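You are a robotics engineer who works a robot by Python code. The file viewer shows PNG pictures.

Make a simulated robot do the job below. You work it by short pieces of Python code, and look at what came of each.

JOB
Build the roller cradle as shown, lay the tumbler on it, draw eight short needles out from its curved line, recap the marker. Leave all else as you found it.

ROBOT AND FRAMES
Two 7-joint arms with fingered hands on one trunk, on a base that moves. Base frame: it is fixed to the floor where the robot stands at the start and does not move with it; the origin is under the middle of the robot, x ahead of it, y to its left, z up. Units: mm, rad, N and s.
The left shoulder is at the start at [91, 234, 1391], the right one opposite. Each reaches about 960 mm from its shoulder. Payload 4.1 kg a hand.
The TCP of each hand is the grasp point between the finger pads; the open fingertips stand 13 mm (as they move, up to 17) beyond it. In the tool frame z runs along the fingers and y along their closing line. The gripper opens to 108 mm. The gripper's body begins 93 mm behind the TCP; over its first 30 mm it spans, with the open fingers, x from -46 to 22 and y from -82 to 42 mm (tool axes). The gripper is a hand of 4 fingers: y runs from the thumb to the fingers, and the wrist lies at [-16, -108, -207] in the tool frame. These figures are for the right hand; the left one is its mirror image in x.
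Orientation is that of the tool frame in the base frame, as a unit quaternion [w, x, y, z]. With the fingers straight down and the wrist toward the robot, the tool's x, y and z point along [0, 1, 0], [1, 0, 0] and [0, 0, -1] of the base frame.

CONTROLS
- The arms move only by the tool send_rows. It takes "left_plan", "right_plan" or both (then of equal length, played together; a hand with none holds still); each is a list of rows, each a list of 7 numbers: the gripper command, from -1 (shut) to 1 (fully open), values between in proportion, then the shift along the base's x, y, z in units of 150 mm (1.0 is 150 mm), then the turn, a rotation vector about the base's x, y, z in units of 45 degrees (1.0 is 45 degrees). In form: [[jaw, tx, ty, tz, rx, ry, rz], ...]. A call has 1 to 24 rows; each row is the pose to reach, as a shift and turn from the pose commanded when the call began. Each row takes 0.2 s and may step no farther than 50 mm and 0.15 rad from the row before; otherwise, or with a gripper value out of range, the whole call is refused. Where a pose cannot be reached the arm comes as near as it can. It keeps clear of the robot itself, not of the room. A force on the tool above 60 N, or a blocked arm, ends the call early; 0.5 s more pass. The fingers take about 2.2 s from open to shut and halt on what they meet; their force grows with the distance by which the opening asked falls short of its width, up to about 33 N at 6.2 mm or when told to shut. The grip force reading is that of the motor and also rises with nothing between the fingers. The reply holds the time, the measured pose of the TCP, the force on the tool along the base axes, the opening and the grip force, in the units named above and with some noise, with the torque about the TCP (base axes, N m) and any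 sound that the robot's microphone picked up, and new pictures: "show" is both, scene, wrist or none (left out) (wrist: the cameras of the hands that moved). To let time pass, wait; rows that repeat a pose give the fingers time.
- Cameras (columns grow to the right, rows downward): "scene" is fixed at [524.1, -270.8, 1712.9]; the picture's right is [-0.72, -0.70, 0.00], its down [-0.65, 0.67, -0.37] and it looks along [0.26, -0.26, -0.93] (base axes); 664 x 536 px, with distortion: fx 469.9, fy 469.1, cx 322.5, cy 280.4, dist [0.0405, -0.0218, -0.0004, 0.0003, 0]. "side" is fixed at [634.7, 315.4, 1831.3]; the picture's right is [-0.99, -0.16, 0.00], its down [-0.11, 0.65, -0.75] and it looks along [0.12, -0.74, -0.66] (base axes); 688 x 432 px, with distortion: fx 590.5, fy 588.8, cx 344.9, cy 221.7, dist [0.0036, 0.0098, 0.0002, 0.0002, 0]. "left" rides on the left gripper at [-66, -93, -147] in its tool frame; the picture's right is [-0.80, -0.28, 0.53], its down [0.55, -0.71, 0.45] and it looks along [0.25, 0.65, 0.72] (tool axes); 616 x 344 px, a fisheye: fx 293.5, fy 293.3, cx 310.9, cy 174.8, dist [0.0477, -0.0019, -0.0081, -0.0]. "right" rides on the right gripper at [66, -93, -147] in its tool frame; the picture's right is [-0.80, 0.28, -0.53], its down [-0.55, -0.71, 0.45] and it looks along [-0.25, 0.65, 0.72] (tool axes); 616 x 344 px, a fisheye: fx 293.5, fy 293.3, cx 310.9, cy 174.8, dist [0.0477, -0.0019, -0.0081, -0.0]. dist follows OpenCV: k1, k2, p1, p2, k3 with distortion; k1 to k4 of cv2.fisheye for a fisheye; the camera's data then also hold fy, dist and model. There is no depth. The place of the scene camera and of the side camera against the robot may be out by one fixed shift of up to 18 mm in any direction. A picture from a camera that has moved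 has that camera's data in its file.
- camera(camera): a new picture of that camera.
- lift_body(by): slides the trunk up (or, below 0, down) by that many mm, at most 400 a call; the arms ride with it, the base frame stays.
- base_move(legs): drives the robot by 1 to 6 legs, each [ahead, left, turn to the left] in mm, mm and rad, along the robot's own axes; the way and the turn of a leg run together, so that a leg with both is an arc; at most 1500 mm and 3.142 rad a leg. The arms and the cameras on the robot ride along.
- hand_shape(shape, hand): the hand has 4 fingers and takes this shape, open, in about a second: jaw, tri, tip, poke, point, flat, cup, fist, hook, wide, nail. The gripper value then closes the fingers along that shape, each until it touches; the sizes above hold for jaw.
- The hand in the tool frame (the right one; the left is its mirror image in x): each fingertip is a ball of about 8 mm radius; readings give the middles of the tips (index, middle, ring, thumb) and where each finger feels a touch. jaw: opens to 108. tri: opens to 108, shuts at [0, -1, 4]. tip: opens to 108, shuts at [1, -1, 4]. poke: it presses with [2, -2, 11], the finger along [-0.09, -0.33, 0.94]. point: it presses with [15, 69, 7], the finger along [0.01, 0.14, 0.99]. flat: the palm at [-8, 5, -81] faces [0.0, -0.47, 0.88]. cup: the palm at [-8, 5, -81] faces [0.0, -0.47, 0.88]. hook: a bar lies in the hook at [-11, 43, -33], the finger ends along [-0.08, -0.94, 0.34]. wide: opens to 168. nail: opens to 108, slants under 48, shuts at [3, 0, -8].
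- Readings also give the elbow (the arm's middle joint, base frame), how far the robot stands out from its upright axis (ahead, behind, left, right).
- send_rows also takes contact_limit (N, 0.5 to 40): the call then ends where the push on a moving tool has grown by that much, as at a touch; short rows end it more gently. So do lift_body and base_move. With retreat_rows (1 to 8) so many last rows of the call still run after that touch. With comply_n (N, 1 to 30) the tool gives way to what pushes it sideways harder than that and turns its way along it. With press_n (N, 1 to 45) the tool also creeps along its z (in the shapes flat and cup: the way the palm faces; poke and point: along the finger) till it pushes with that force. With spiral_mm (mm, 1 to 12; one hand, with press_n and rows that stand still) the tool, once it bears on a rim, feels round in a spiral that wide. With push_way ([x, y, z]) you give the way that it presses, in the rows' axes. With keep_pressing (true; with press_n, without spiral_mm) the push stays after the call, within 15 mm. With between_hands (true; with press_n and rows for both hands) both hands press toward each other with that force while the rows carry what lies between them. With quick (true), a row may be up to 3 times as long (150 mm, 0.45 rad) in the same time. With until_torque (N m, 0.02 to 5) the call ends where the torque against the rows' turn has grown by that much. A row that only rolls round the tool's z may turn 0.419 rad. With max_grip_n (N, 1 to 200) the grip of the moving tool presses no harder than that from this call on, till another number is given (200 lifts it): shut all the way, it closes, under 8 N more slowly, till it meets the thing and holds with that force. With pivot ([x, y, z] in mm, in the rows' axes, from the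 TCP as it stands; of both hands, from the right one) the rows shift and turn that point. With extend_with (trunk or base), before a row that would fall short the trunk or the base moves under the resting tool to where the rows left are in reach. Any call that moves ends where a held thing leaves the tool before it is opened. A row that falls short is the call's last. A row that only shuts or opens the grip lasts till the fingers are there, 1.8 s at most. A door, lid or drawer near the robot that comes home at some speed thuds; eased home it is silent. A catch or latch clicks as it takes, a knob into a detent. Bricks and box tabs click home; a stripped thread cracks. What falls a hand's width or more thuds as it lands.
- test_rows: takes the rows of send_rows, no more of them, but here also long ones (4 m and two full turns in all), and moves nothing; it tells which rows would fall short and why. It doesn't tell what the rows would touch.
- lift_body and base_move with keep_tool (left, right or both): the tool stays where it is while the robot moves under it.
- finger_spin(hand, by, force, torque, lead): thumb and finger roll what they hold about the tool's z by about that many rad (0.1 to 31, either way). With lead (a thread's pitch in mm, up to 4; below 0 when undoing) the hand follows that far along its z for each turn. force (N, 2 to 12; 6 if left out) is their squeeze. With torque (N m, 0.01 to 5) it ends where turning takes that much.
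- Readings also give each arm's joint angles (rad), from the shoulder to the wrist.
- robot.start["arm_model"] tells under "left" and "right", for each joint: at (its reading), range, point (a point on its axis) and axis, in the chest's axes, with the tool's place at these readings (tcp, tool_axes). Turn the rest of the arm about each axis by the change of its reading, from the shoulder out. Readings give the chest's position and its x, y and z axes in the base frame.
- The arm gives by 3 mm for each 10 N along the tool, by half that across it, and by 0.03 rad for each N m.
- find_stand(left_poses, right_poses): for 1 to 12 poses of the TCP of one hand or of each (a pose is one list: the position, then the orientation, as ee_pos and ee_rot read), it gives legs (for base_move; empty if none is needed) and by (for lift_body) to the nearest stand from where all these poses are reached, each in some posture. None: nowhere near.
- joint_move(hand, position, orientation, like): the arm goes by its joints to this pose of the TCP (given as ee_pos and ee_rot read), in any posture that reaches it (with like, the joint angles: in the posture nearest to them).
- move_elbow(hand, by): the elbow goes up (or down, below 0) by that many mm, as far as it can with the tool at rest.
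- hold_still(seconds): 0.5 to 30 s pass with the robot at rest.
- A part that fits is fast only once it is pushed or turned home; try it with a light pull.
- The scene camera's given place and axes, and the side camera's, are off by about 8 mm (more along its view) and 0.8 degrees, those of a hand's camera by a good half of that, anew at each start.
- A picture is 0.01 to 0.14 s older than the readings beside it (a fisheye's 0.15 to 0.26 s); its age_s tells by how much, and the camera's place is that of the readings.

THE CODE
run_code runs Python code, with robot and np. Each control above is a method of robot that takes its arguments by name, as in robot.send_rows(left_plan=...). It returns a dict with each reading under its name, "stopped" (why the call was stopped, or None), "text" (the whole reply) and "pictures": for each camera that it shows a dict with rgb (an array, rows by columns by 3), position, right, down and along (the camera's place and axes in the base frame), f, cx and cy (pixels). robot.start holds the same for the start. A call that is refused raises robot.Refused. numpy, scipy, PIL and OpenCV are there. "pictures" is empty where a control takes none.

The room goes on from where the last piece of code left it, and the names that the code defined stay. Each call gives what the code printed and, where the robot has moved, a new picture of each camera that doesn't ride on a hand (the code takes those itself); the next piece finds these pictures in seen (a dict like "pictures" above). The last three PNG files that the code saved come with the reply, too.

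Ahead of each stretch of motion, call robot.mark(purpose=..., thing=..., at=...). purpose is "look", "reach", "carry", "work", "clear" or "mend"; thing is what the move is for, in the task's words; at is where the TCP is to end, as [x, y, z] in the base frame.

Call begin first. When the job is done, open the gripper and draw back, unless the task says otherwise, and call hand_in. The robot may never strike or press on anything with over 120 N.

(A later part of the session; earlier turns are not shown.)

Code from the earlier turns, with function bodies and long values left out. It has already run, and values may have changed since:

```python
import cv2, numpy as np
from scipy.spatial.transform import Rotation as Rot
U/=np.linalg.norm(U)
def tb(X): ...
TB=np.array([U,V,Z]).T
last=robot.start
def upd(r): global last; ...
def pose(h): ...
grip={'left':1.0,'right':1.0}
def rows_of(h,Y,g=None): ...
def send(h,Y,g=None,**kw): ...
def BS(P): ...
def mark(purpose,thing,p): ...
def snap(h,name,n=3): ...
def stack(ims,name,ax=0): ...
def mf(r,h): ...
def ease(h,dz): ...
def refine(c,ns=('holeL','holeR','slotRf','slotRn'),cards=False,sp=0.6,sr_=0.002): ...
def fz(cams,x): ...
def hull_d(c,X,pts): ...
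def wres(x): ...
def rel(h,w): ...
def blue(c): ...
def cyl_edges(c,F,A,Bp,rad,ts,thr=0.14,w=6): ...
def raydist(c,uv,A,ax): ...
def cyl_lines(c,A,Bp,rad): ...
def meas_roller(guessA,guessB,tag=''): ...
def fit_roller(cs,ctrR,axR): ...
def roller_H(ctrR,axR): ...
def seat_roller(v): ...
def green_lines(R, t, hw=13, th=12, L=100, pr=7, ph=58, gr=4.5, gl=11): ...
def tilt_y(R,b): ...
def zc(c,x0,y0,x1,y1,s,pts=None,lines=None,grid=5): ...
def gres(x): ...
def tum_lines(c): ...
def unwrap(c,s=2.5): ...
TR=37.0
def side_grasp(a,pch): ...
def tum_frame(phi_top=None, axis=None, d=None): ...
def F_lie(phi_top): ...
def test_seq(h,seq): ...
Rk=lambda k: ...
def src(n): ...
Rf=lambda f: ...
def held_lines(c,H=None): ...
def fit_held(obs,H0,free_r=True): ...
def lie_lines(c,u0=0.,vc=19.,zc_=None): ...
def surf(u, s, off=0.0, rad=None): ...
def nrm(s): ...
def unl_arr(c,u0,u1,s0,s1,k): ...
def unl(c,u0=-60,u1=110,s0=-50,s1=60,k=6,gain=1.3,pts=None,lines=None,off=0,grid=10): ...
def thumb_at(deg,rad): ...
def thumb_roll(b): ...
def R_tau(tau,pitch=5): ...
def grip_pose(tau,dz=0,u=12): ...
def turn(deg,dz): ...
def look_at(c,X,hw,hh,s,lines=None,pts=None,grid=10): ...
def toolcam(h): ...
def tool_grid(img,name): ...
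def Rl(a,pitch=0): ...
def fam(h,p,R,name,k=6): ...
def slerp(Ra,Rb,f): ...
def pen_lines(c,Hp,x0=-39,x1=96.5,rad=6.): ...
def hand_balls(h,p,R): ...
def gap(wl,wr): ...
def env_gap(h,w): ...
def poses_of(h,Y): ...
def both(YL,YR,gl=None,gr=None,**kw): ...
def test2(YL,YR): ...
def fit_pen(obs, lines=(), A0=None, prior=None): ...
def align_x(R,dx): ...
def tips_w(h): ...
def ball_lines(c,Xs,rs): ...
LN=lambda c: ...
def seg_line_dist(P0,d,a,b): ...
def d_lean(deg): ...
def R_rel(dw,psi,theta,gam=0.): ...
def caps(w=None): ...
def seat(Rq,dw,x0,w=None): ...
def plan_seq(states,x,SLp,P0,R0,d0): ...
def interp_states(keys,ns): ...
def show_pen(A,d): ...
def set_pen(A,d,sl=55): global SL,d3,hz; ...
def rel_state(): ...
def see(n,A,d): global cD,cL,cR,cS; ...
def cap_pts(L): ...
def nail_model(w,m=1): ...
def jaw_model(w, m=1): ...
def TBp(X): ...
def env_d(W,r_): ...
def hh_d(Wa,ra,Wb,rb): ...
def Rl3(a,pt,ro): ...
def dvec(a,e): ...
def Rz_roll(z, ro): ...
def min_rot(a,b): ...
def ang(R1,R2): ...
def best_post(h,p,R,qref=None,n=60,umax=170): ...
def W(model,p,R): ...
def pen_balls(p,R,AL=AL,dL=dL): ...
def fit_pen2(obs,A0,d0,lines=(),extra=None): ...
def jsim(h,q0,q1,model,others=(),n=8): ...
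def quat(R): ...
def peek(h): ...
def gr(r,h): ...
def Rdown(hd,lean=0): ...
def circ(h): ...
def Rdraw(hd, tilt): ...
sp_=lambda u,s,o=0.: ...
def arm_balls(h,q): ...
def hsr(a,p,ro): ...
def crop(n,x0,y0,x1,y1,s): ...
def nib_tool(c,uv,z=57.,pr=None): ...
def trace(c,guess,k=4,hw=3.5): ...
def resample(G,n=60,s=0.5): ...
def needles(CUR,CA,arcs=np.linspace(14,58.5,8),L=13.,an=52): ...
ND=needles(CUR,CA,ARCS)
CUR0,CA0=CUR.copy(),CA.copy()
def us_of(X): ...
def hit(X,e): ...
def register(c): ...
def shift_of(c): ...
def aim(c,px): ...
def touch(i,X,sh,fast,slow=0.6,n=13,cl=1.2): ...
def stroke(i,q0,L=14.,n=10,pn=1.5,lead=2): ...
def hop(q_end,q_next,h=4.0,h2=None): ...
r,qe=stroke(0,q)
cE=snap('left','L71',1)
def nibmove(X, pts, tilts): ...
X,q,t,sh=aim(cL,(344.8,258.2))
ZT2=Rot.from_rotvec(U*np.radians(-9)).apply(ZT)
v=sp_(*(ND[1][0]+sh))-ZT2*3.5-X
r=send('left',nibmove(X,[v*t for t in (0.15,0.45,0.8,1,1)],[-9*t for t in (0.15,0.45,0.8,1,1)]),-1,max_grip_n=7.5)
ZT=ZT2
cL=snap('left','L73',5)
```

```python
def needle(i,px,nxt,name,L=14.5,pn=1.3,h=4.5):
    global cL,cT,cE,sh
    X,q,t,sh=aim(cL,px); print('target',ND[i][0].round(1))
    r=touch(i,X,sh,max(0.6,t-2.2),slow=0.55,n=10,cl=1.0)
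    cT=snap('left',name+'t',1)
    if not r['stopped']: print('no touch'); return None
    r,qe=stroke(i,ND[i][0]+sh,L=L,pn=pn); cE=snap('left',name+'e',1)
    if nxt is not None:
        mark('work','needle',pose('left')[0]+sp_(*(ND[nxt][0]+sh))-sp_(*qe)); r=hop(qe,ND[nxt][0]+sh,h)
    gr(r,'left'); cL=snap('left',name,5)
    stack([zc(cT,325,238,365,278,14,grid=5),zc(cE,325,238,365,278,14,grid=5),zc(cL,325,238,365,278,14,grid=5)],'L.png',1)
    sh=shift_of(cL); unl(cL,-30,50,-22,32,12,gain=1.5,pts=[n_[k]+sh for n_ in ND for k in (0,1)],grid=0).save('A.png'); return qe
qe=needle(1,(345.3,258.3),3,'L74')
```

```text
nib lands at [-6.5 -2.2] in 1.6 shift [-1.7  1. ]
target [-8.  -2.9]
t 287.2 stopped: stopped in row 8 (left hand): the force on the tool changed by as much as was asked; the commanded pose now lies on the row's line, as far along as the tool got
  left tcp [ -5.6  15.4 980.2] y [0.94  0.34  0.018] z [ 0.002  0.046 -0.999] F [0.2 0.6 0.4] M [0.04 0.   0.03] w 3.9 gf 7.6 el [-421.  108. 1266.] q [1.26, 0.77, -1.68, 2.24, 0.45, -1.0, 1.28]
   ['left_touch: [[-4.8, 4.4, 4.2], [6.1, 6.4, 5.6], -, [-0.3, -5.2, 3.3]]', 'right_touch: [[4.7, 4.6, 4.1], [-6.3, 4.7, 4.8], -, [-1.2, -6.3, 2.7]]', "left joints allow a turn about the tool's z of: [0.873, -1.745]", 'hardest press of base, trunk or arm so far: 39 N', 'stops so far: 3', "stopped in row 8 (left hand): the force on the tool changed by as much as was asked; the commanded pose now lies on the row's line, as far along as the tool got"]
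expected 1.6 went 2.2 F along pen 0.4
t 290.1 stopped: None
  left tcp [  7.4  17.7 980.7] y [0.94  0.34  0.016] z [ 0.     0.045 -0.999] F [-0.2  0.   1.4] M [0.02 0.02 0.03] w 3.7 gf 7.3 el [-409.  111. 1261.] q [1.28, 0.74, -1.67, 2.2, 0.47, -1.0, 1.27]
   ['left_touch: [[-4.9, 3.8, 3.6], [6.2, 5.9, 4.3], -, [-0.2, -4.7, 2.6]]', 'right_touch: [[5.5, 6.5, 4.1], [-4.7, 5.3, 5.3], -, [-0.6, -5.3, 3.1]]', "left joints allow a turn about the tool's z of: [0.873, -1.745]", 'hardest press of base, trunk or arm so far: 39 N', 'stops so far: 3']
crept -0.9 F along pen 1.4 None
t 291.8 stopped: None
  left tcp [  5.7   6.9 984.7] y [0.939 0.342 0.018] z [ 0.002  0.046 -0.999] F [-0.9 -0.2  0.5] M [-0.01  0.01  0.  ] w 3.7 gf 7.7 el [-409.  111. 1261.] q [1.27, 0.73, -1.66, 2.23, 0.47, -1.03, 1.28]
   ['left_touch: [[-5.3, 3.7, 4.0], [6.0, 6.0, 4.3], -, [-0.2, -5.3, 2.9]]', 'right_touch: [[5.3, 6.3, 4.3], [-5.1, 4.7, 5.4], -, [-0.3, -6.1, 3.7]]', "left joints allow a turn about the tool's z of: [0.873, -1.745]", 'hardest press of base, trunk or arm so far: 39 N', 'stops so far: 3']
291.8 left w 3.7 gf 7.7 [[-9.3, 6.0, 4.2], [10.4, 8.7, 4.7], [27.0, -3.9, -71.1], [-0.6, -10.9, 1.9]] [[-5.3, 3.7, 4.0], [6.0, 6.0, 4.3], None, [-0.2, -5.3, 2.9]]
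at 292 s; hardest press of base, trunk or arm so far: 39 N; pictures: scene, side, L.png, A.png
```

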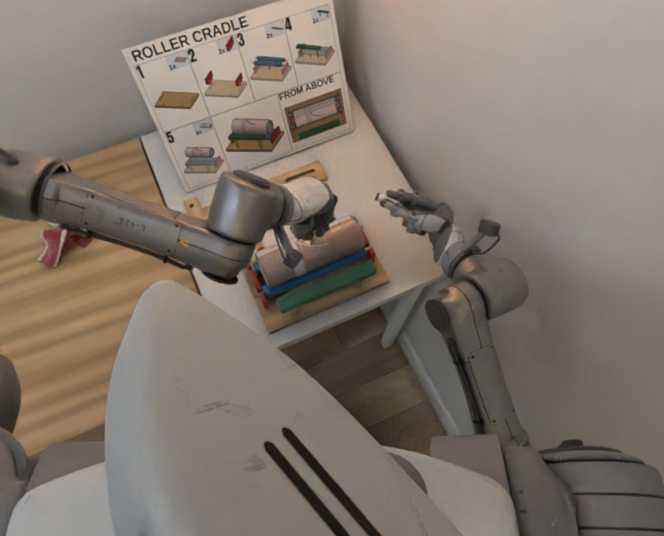

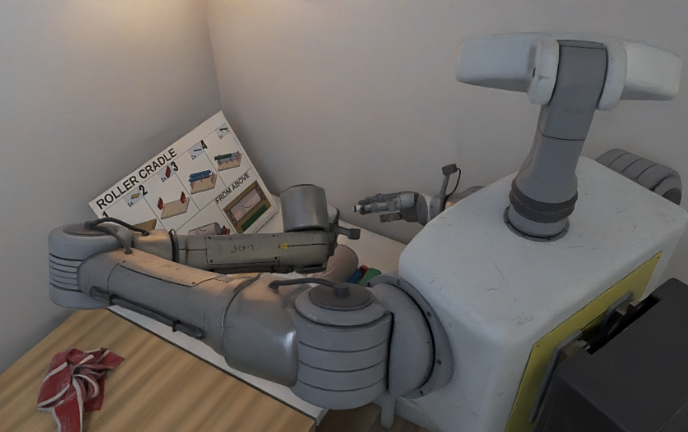

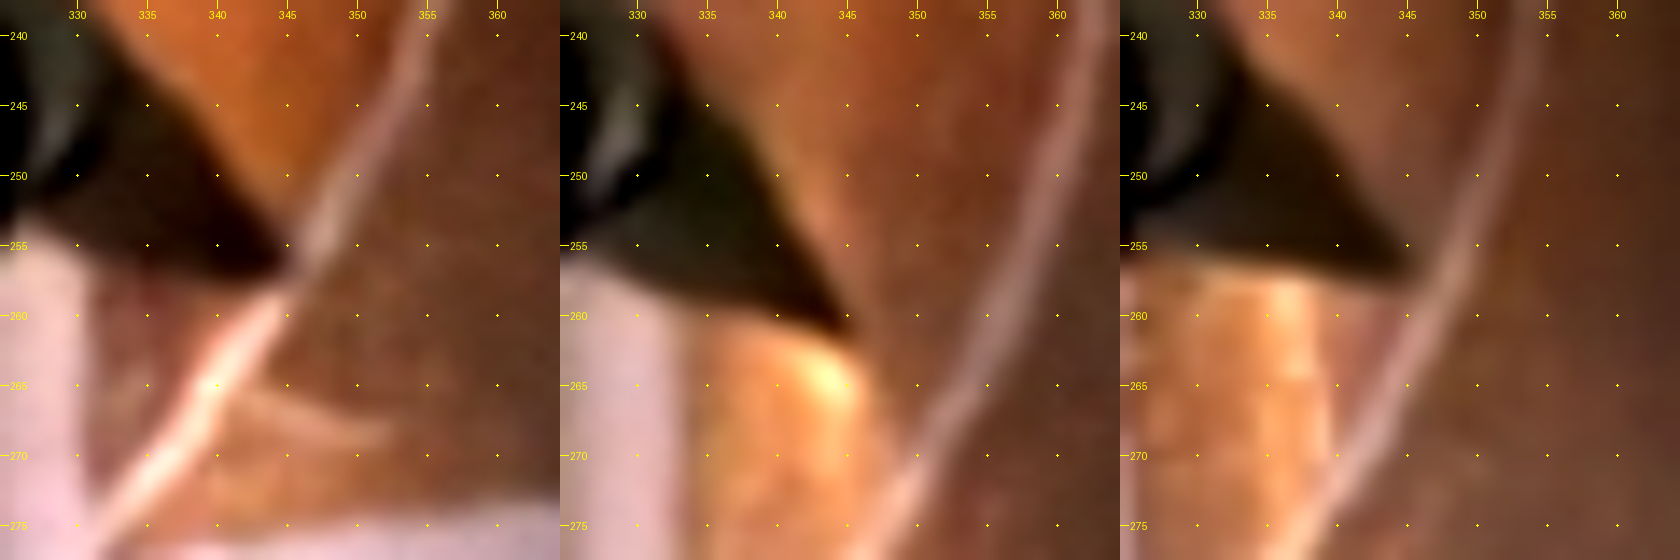

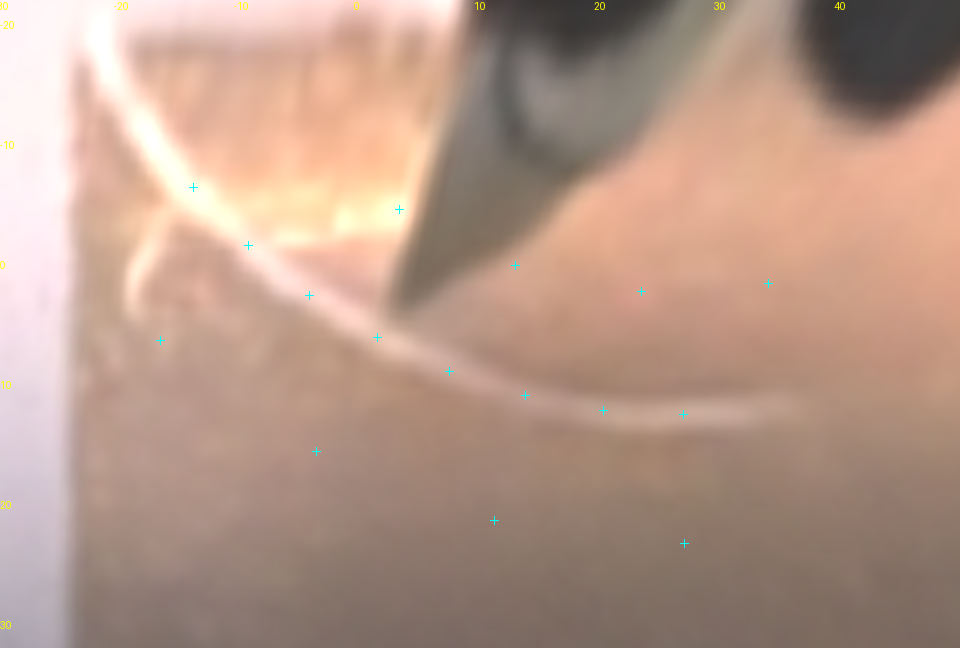

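```python
def send_q(h,Y,g=None,**kw):
    rows=rows_of(h,Y,g); r=upd(robot.send_rows(**{h+'_plan':rows},**kw)); grip[h]=rows[-1][0]
    print('t',r['t'],(r['stopped'] or '')[:18],'tcp',tb(pose(h)[0]).round(1),'F',(TB.T@np.array(r[h+'_force'])).round(1),'w',r['left_width'],r['right_width'],r.get('heard')); return r
send_full=send; send=send_q
qe=needle(3,(346.3,258.4),5,'L75',L=15)
```

```text
nib lands at [2.1 5.1] in 3.5 shift [-1.3  1.4]
target [2.8 4.8]
t 294.6 stopped in row 11  tcp [  7.5   7.6 979.8] F [-0.6 -0.7 -0.3] w 3.7 5.0 None
expected 3.4 went 4.9 F along pen -0.3
t 297.5  tcp [ 20.3  13.7 978.2] F [ 0.2 -1.3  1.2] w 3.7 4.3 None
crept 2.1 F along pen 1.3 None
t 299.2  tcp [ 18.1   2.9 981.1] F [-0.   0.9  1.2] w 3.7 4.6 None
299.2 left w 3.7 gf 7.5 [[-9.3, 6.0, 4.2], [10.4, 8.7, 4.7], [27.0, -3.9, -71.1], [-1.2, -11.4, 1.5]] [[-4.1, 4.1, 3.4], [5.7, 5.9, 4.2], None, [0.1, -4.3, 3.0]]
at 299 s; hardest press of base, trunk or arm so far: 39 N; pictures: scene, side, L.png, A.png
```

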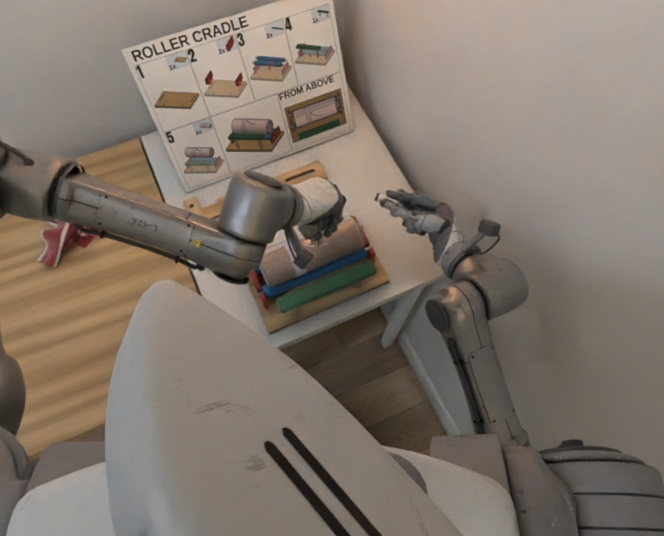

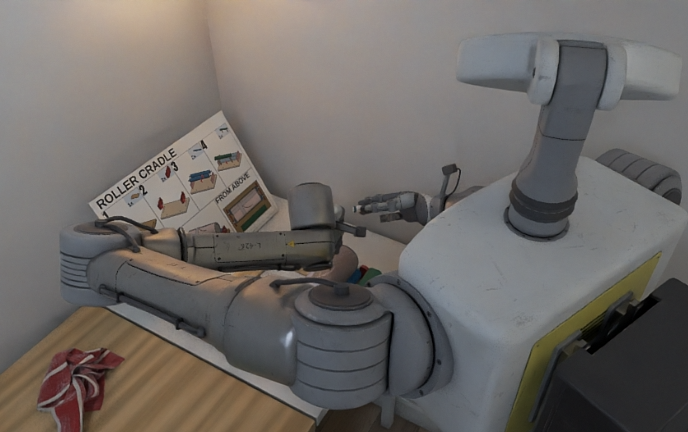

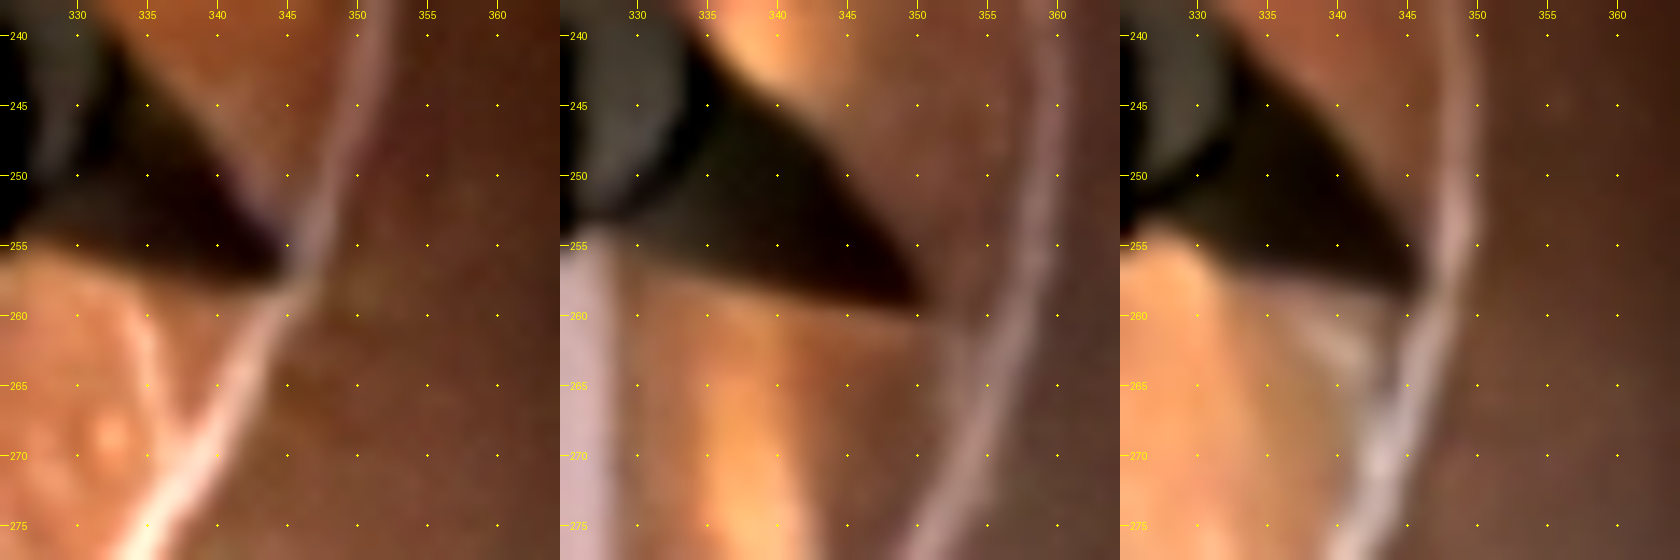

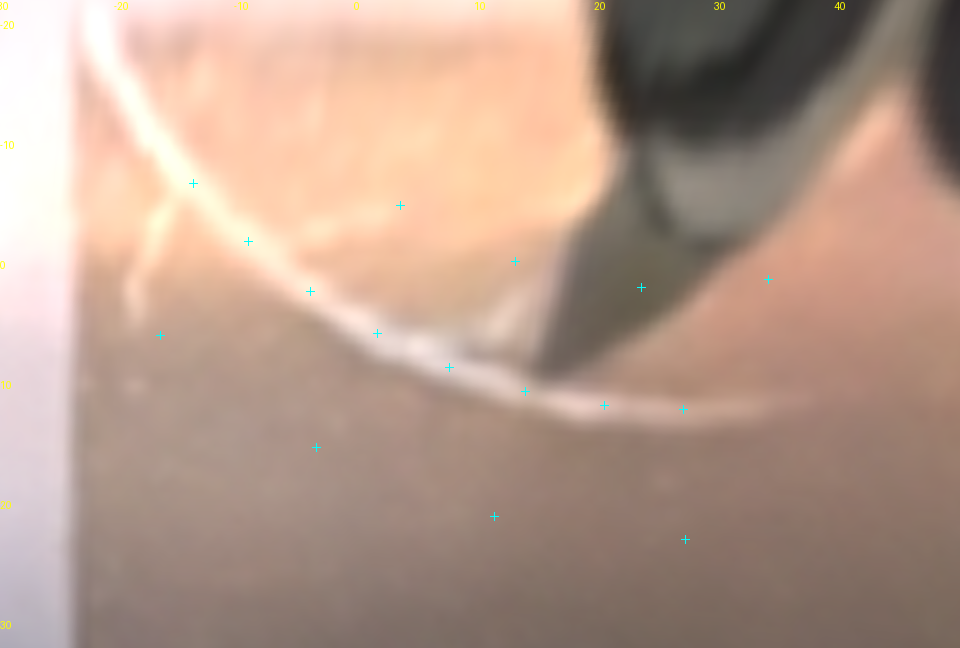

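```python
def tilt_now(): z=TB.T@ZT; return np.degrees(np.arctan2(z[1],-z[2]))
def slope(s): return np.degrees(s/TR)
def hover(i,X,b,h=4.0,n=6,lift=0.):
    global ZT
    S=ND[i][0]+sh; dt=slope(S[1])+b-tilt_now(); Z2=Rot.from_rotvec(U*np.radians(dt)).apply(ZT)
    v=sp_(*S)-Z2*h-X; w=np.ones(n); w[0]=w[-1]=0.45; ts=np.cumsum(w)/w.sum()
    r=send('left',nibmove(X,[v*t-ZT*lift*np.sin(np.pi*t)**0.6*(t<0.999) for t in np.clip(ts,0,1)],[dt*t for t in ts]),-1); ZT=Z2; return r
X,q,t,sh=aim(cL,(346.4,258.5))
mark('work','fourth needle',pose('left')[0])
r=hover(5,X,8,h=5.0,n=6,lift=2.0); print(tilt_now(),TB.T@pose('left')[1][:,2],last['left_joint angles'])
cL=snap('left','L76',5); zc(cL,320,230,380,300,14,grid=5).save('L.png'); sh=shift_of(cL)
unl(cL,-30,50,-22,32,12,gain=1.5,pts=[n_[k]+sh for n_ in ND for k in (0,1)],grid=0).save('A.png')
```

```text
nib lands at [15.4  9.5] in 1.4 shift [-1.3  1. ]
t 300.9  tcp [ 18.9 -21.1 979.7] F [-0.6 -0.   0.1] w 3.7 5.0 None
24.44249069961667 [ 0.00391234  0.41624675 -0.90924328] [1.26, 0.517, -1.806, 2.26, 0.113, -1.475, 1.339]
at 301 s; hardest press of base, trunk or arm so far: 39 N; pictures: scene, side, L.png, A.png
```

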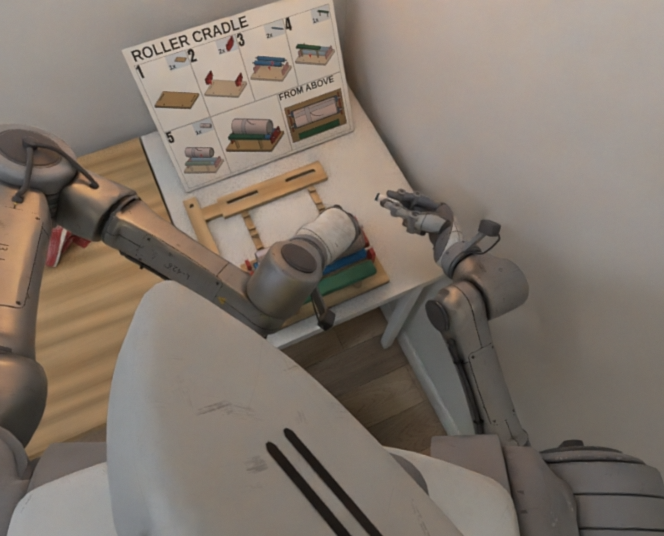

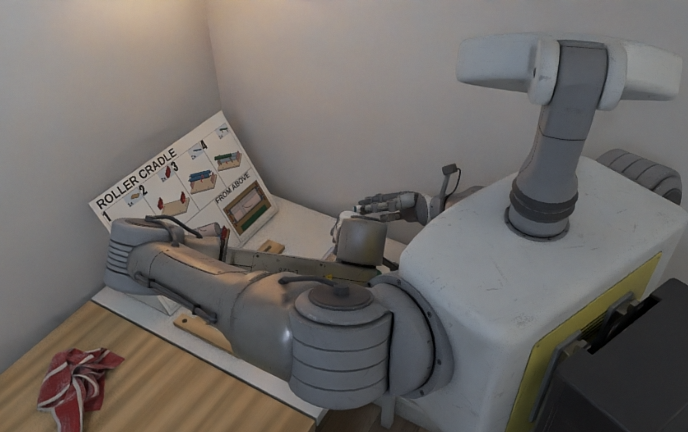

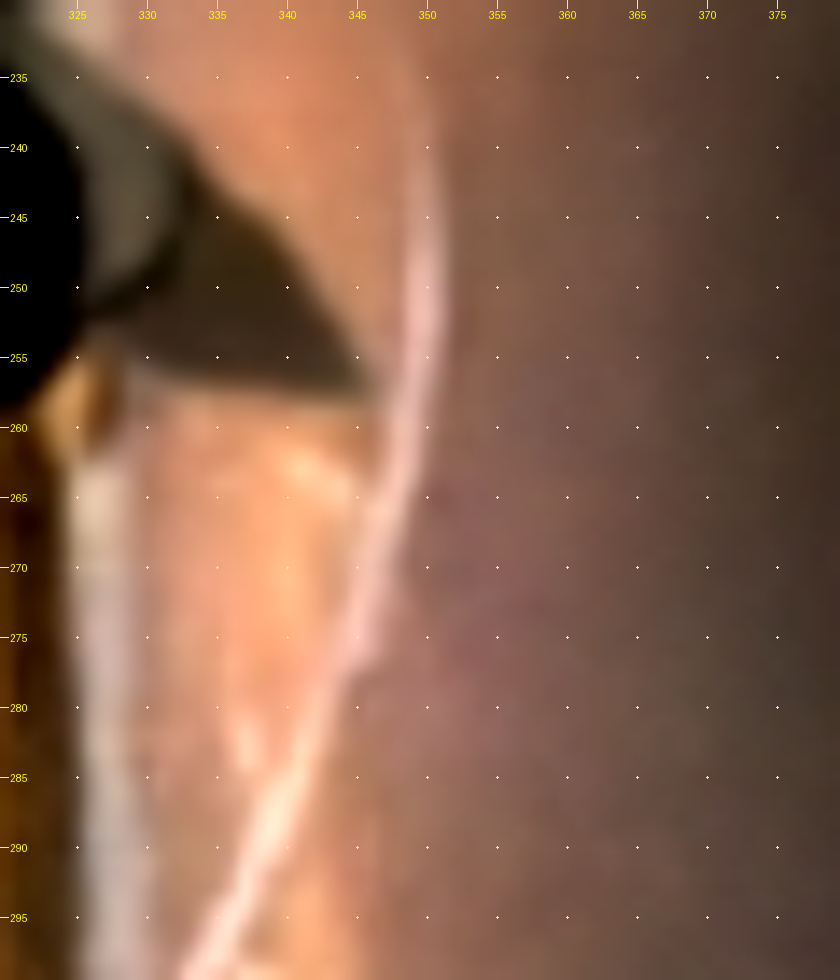

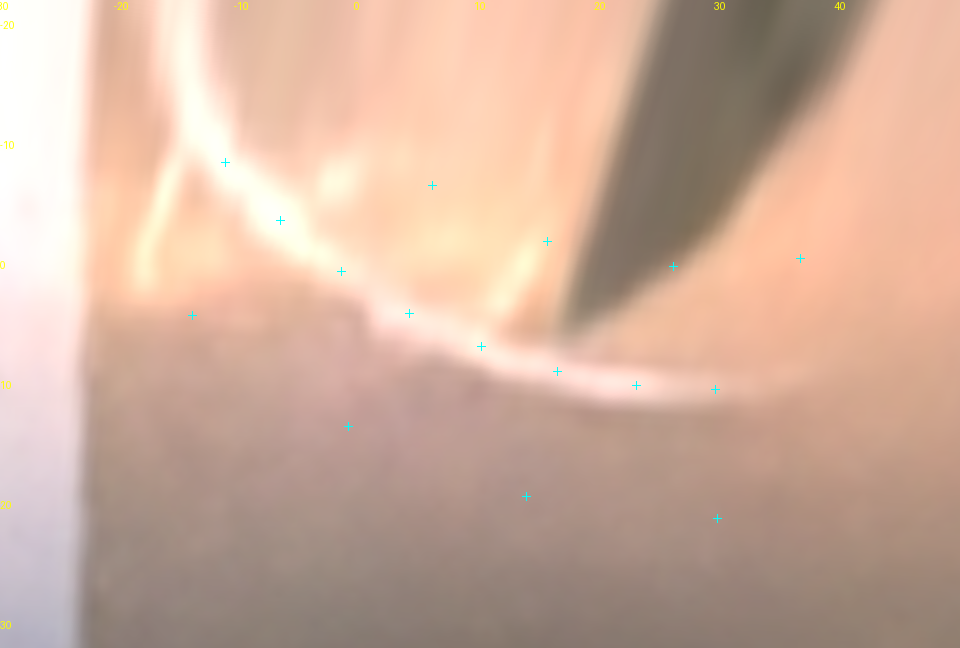

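```python
ARCS=np.array([13.5,20.1,26.5,33.4,45.0,50.0,55.2,60.3]); ND=needles(CUR0,CA0,ARCS,an=54)
def local_shift(c,i):
    sh=shift_of(c); m=np.abs(CA0-ARCS[i])<7; m&=CA0<CA0[-1]-2; G=CUR0[m][::2]+sh; T_=trace(c,G,hw=2.5)
    t=np.gradient(G,axis=0); t/=np.linalg.norm(t,axis=1)[:,None]; nn=np.c_[-t[:,1],t[:,0]]; o=((T_[:,:2]-G)*nn).sum(1)
    return sh+np.median(o)*nn.mean(0)
def stroke2(i,q0,L,pn,n=10,follow=1.0):
    global ZT
    e=ND[i][1]-ND[i][0]; e/=np.linalg.norm(e); S0=sp_(*q0); fr=np.r_[0,0,np.arange(1,n+1)/n]
    pts=[sp_(*(q0+e*L*f))-S0 for f in fr]; tl=[slope(e[1]*L*f)*follow for f in fr]
    Y=nibmove(None,pts,tl); p0=pose('left')[0]; r=send('left',Y,-1,press_n=pn); ZT=Rot.from_rotvec(U*np.radians(tl[-1])).apply(ZT)
    print('crept',round((pose('left')[0]-p0-Y[-1,:3])@ZT,1)); return r,q0+e*L
def hop2(qe,j,b,h=6.0,n=6):
    global ZT
    S=ND[j][0]+sh; dt=slope(S[1])+b-tilt_now(); Z2=Rot.from_rotvec(U*np.radians(dt)).apply(ZT); S0=sp_(*qe)
    w=np.ones(n); w[0]=w[-1]=0.45; ts=np.cumsum(w)/w.sum()
    pts=[-ZT*2.5,-ZT*h]+[sp_(*(qe+(S-qe)*t))-S0-(ZT*(1-t)+Z2*t)*(h+2*np.sin(np.pi*t)) for t in ts]
    r=send('left',nibmove(None,pts,[0,0]+[dt*t for t in ts]),-1); ZT=Z2; return r
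def needle(i,px,nxt,name,L=14.,pn=1.2,b=8):
    global cL,cT,cE,sh
    X,q,t,sh=aim(cL,px); sh=local_shift(cL,i); print('target',ND[i][0].round(1),'local shift',sh.round(1))
    r=touch(i,X,sh,max(0.6,t-2.0),slow=0.55,n=13,cl=1.0)
    cT=snap('left',name+'t',1)
    if not r['stopped']: print('no touch'); return None
    r,qe=stroke2(i,ND[i][0]+sh,L,pn); cE=snap('left',name+'e',1)
    if nxt is not None:
        mark('work','needle',pose('left')[0]+sp_(*(ND[nxt][0]+sh))-sp_(*qe)); r=hop2(qe,nxt,b)
    else: r=send('left',np.array([np.r_[-ZT*z,0,0,0] for z in (2.5,7,15,24,30)]),-1)
    gr(r,'left'); cL=snap('left',name,5)
    stack([zc(cT,325,238,365,278,14,grid=5),zc(cE,325,238,365,278,14,grid=5),zc(cL,325,238,365,278,14,grid=5)],'L.png',1)
    sh=shift_of(cL); unl(cL,-30,50,-22,32,12,gain=1.25,pts=[n_[k]+sh for n_ in ND for k in (0,1)],grid=0).save('A.png'); return qe
qe=needle(5,(346.2,258.0),7,'L77')
```

```text
nib lands at [13.4  9.7] in 5.3 shift [ 1.4 -0.7]
target [18.3 10.3] local shift [ 1.4 -0.7]
t 303.8 stopped in row 12  tcp [ 24.3 -19.7 972.6] F [ 0.7 -0.8 -0.2] w 3.8 4.4 None
expected 5.2 went 7.1 F along pen 0.1
t 306.7  tcp [ 32.1   6.8 979.3] F [-0.4 -1.3  0.1] w 3.8 4.4 None
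crept -0.6
t 308.8  tcp [ 32.8 -22.2 977.2] F [ 0.1 -0.1 -0.4] w 3.9 4.5 None
308.8 left w 3.9 gf 8.2 [[-9.3, 6.0, 4.2], [10.4, 8.7, 4.7], [27.0, -3.9, -71.1], [-0.9, -9.3, 2.4]] [[-5.3, 4.5, 5.1], [6.1, 6.7, 4.7], None, [-0.2, -4.5, 2.9]]
at 309 s; hardest press of base, trunk or arm so far: 39 N; pictures: scene, side, L.png, A.png
```

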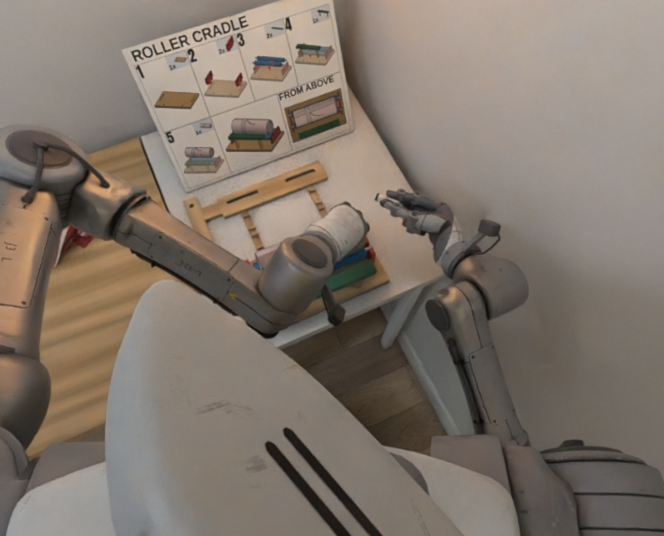

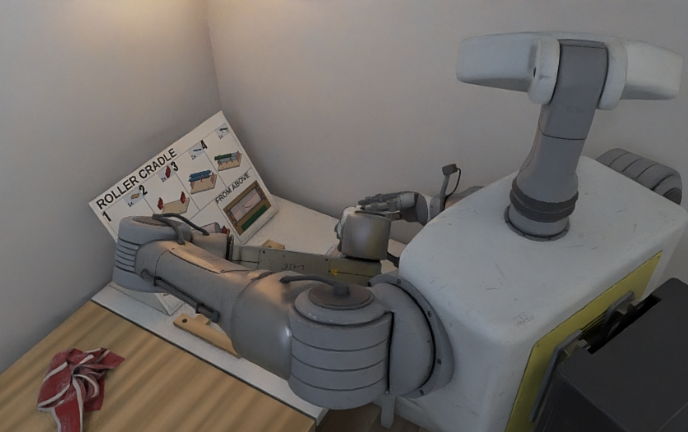

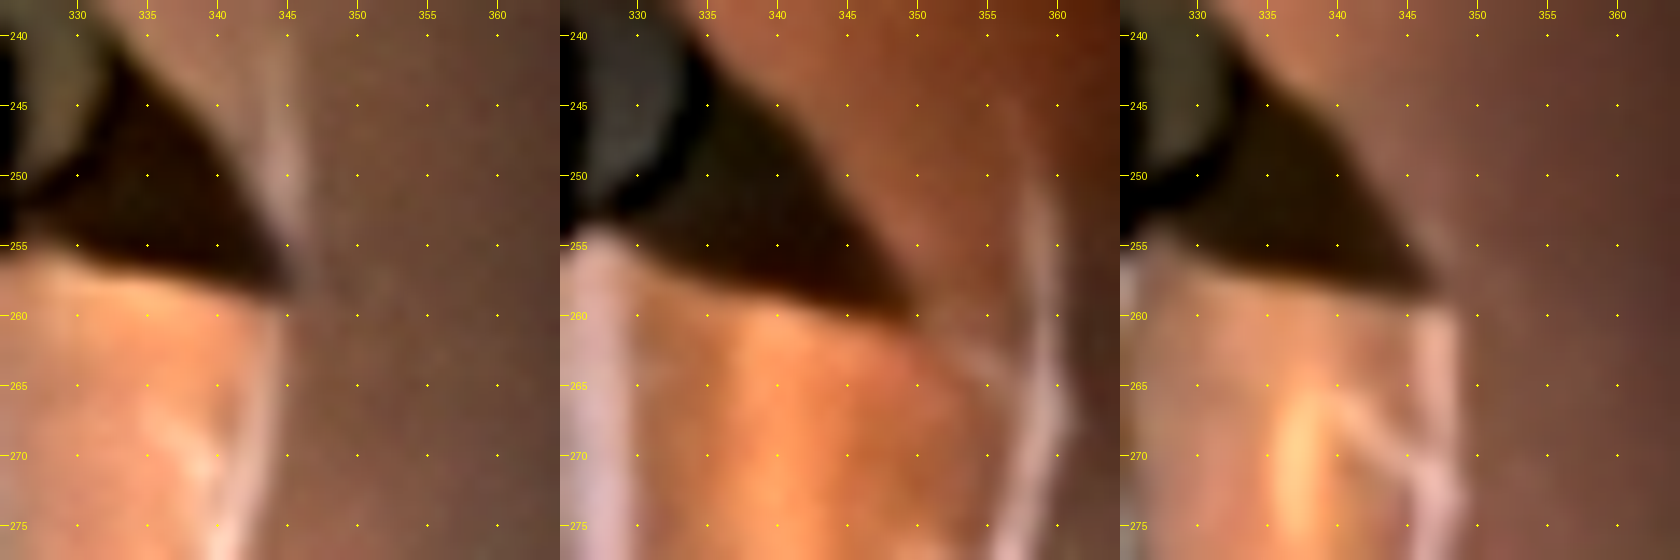

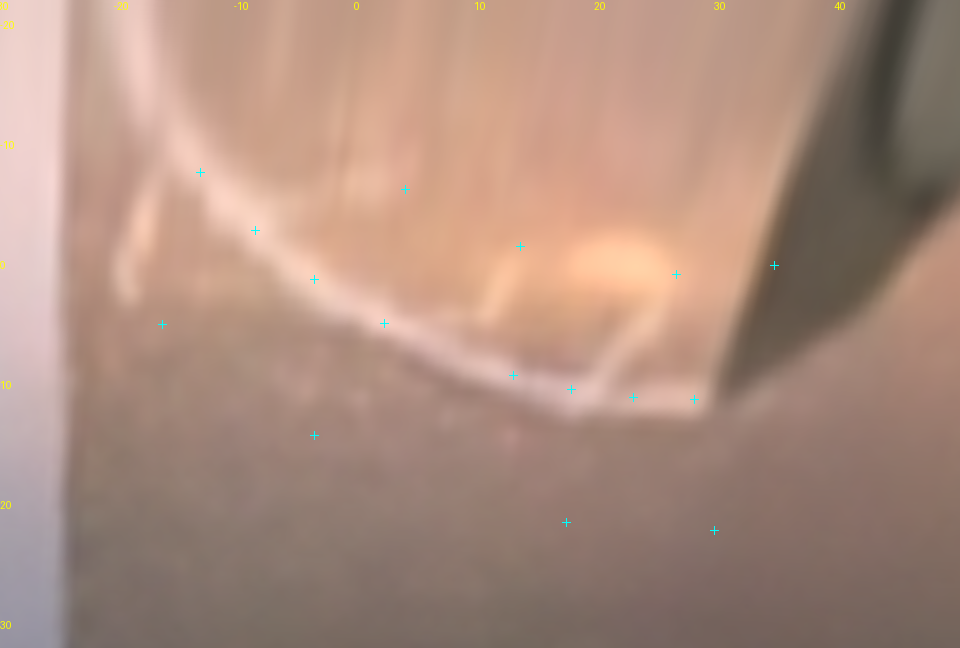

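```python
DN=237.3
qe=needle(7,(348.2,259.0),6,'L78',b=0)
```

```text
nib lands at [29.1 13.7] in 3.2 shift [-0.7  0.2]
target [28.6 11.1] local shift [-0.7  0.2]
t 311.9 stopped in row 13  tcp [ 32.5 -16.8 972.3] F [0.1 0.  0.9] w 3.9 4.7 None
expected 3.4 went 6.7 F along pen 0.8
t 314.8  tcp [ 38.5  13.8 979.7] F [ 0.6 -0.7  0.5] w 3.9 4.5 None
crept -0.6
t 316.9  tcp [ 28.2 -12.2 981.3] F [ 0.1  0.1 -1.2] w 3.9 4.3 None
316.9 left w 3.9 gf 7.7 [[-9.8, 6.9, 4.1], [10.4, 8.7, 4.7], [27.0, -3.9, -71.1], [-0.9, -9.3, 2.4]] [[-4.7, 4.8, 4.4], [6.5, 6.2, 3.8], None, [0.3, -4.6, 2.7]]
at 317 s; hardest press of base, trunk or arm so far: 39 N; pictures: scene, side, L.png, A.png
```

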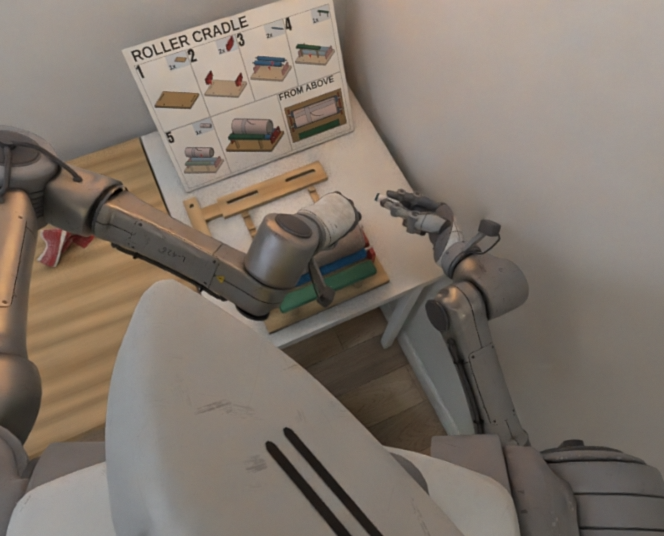

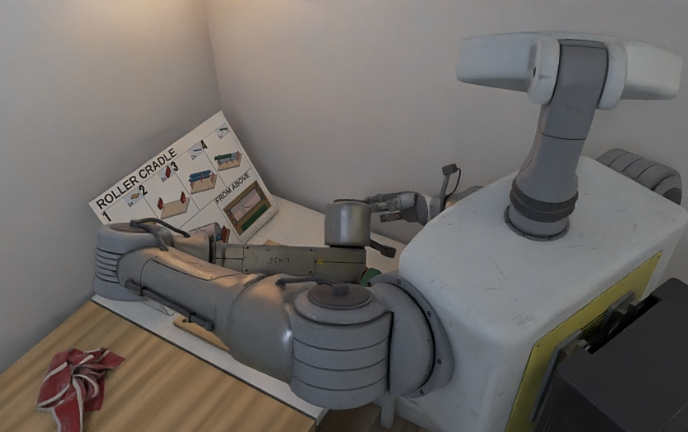

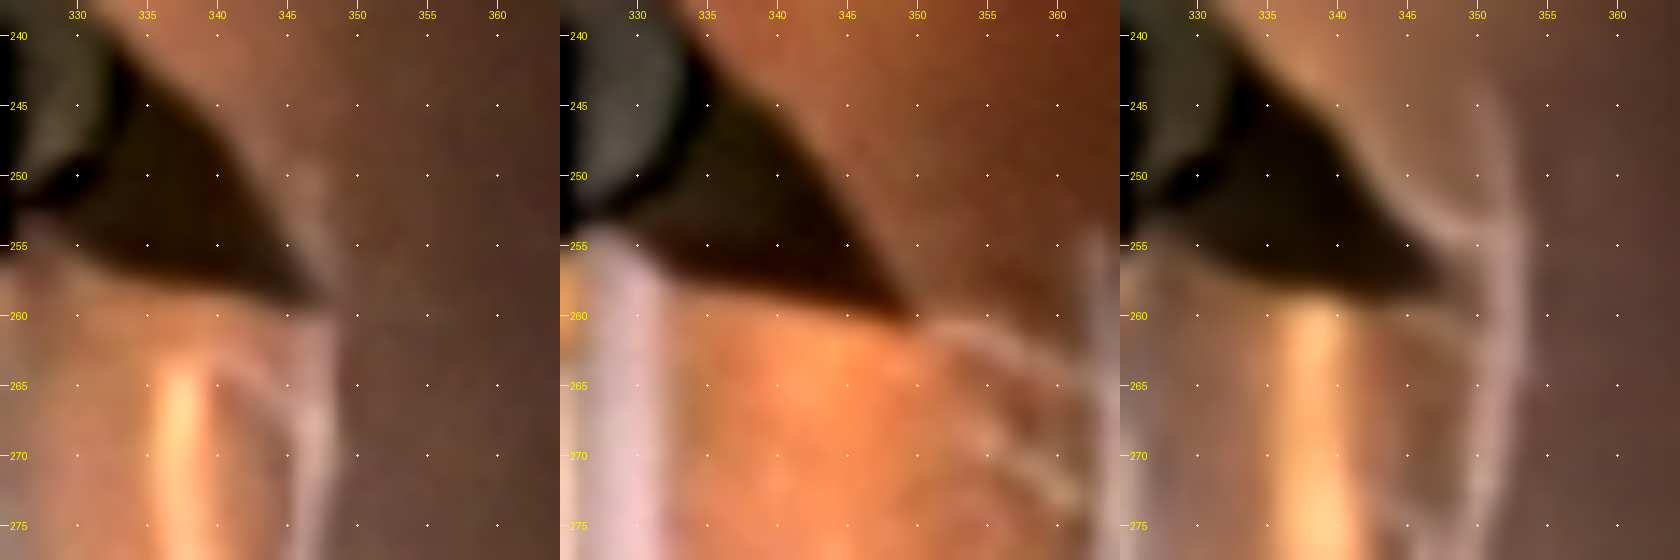

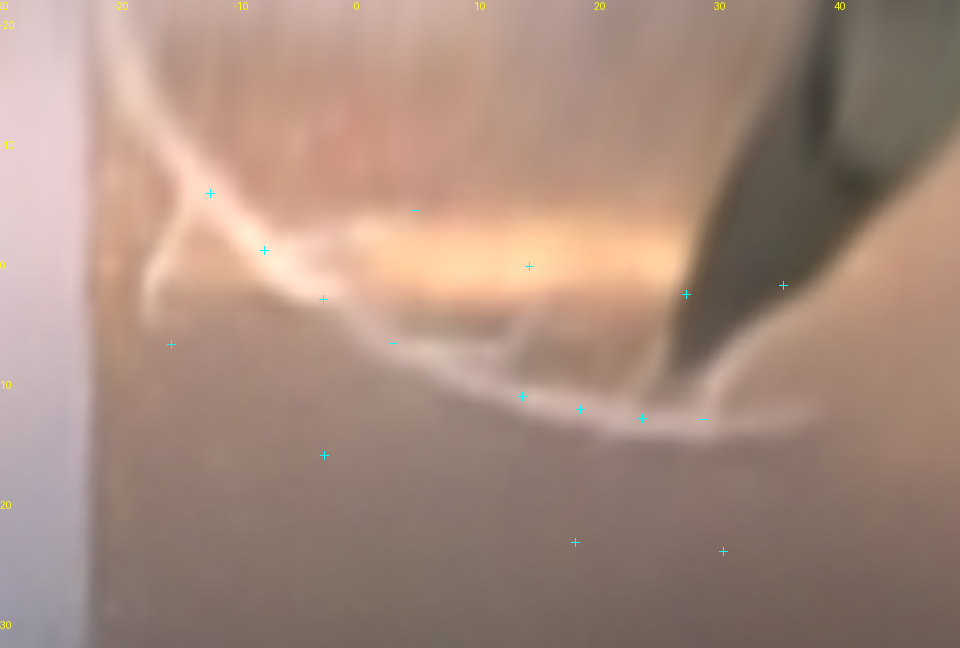

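```python
DN=237.0; ARCS[6]=56.0; ND=needles(CUR0,CA0,ARCS,an=54)
qe=needle(6,(348.1,258.9),4,'L79',L=13.5,b=0)
```

```text
nib lands at [24.   9.8] in 4.4 shift [0.1 1.9]
target [24.3 11. ] local shift [0.1 2.1]
t 319.9 stopped in row 12  tcp [ 29.4 -12.4 975.1] F [-0.2 -0.2  0. ] w 3.9 4.3 None
expected 4.4 went 5.9 F along pen 0.1
t 322.8  tcp [ 36.1 -38.6 959.6] F [-0.2 -0.9  1.7] w 3.9 4.6 None
crept 1.7
t 324.9  tcp [ 16.9 -11.6 981.1] F [-0.6  0.3 -0.1] w 3.9 4.5 None
324.9 left w 3.9 gf 7.1 [[-9.8, 6.9, 4.1], [10.1, 8.1, 4.2], [27.0, -3.9, -71.1], [-0.9, -9.3, 2.4]] [[-4.9, 4.6, 4.2], [6.4, 5.2, 3.9], None, [-0.1, -4.6, 3.2]]
at 325 s; hardest press of base, trunk or arm so far: 39 N; pictures: scene, side, L.png, A.png
```

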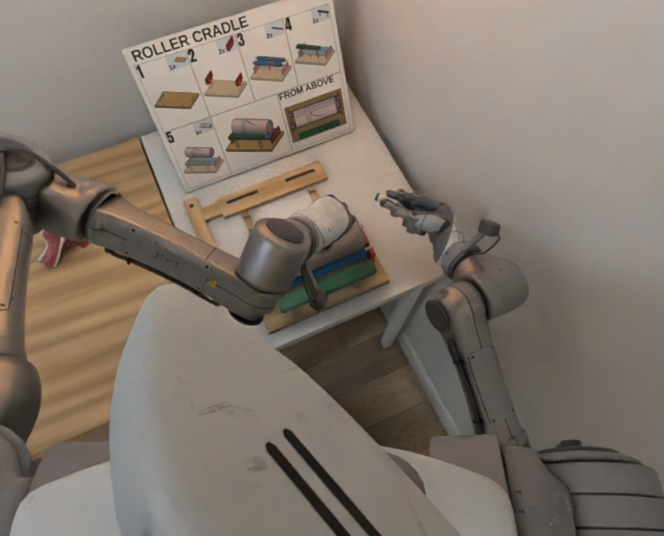

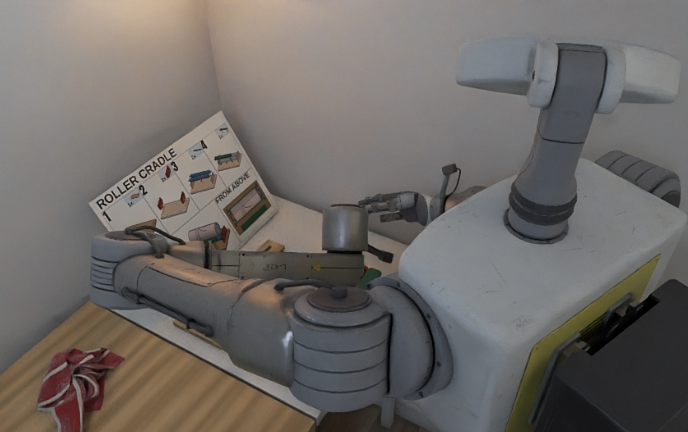

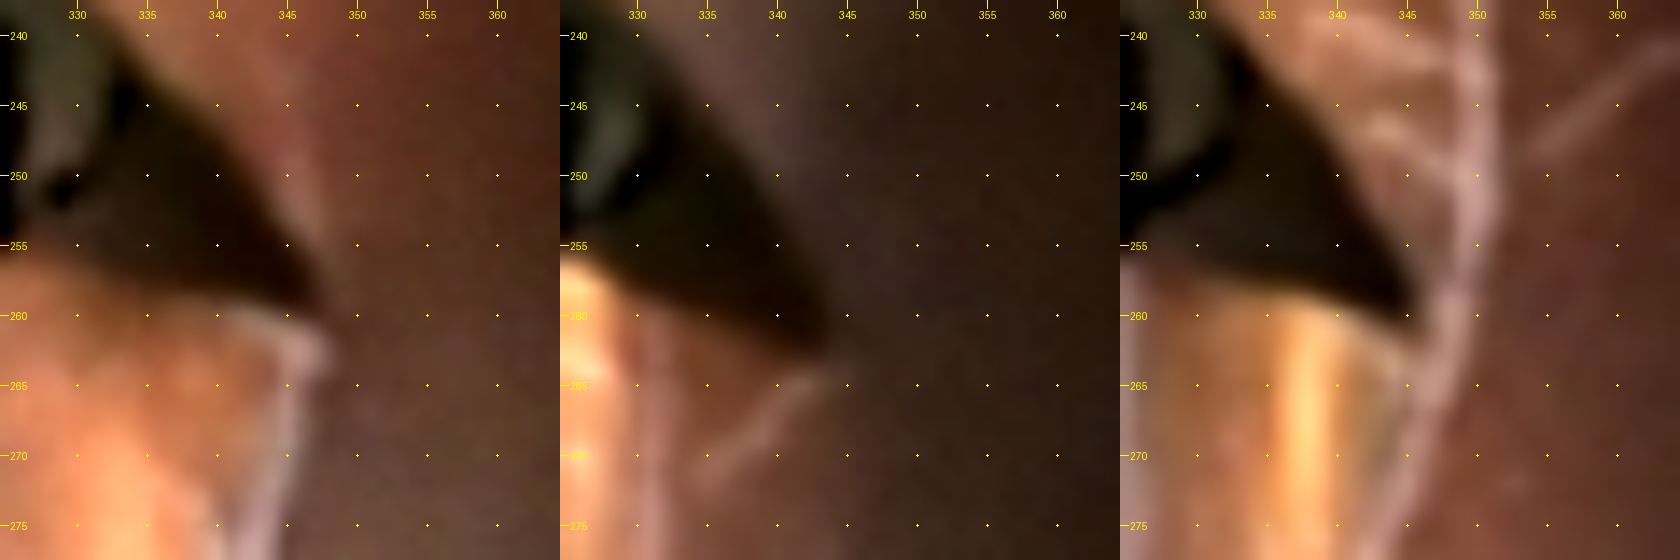

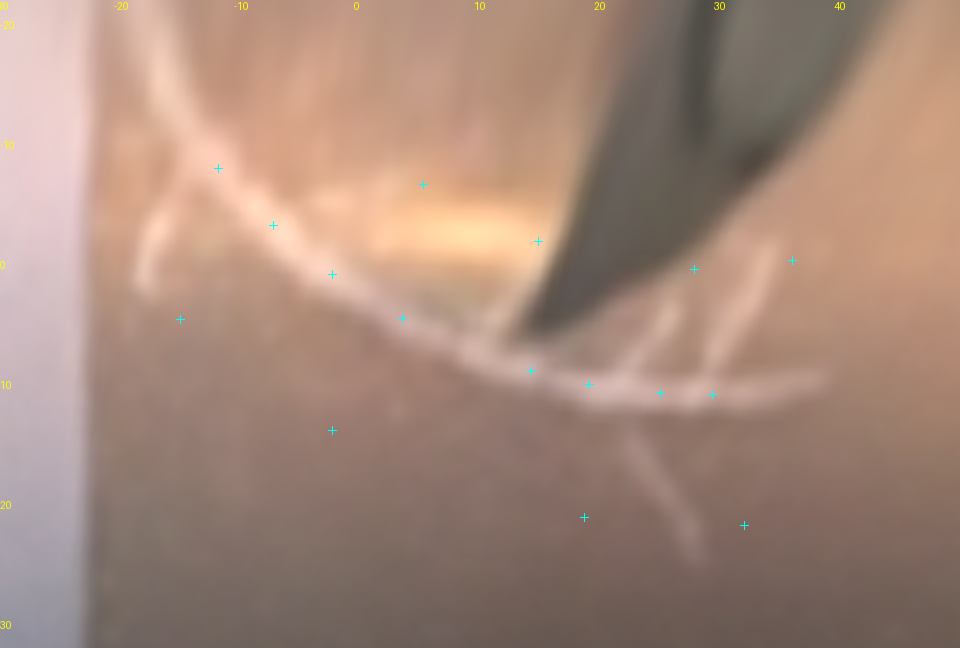

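```python
_ls=local_shift
def local_shift(c,i):
    a=ARCS[i]; t=np.array([np.interp(a+3,CA0,CUR0[:,k])-np.interp(a-3,CA0,CUR0[:,k]) for k in (0,1)]); t/=np.linalg.norm(t)
    return _ls(c,i)+BIAS*np.array([-t[1],t[0]])
BIAS=-1.5
qe=needle(4,(345.8,261.2),2,'L80',L=14,b=1)
```

```text
nib lands at [10.7  8.8] in 4.5 shift [ 0.8 -0.2]
target [13.4  9.1] local shift [ 1.2 -1.7]
t 327.3 stopped in row 9 ( tcp [ 20.2  -8.9 974.7] F [-0.2 -0.7  1. ] w 3.9 4.5 None
expected 4.6 went 6.9 F along pen 1.2
t 330.2  tcp [ 25.7 -38.8 958.8] F [0.9 0.  0.5] w 4.0 4.5 None
crept 1.5
t 332.3  tcp [  4.5  17.4 984.8] F [0.5 0.1 1.4] w 4.0 4.5 None
332.3 left w 4.0 gf 7.9 [[-9.8, 6.9, 4.1], [10.1, 8.1, 4.2], [27.0, -3.9, -71.1], [-0.9, -9.3, 2.4]] [[-4.5, 5.0, 4.2], [6.2, 4.7, 4.3], None, [-0.2, -5.4, 2.9]]
at 332 s; hardest press of base, trunk or arm so far: 39 N; pictures: scene, side, L.png, A.png
```

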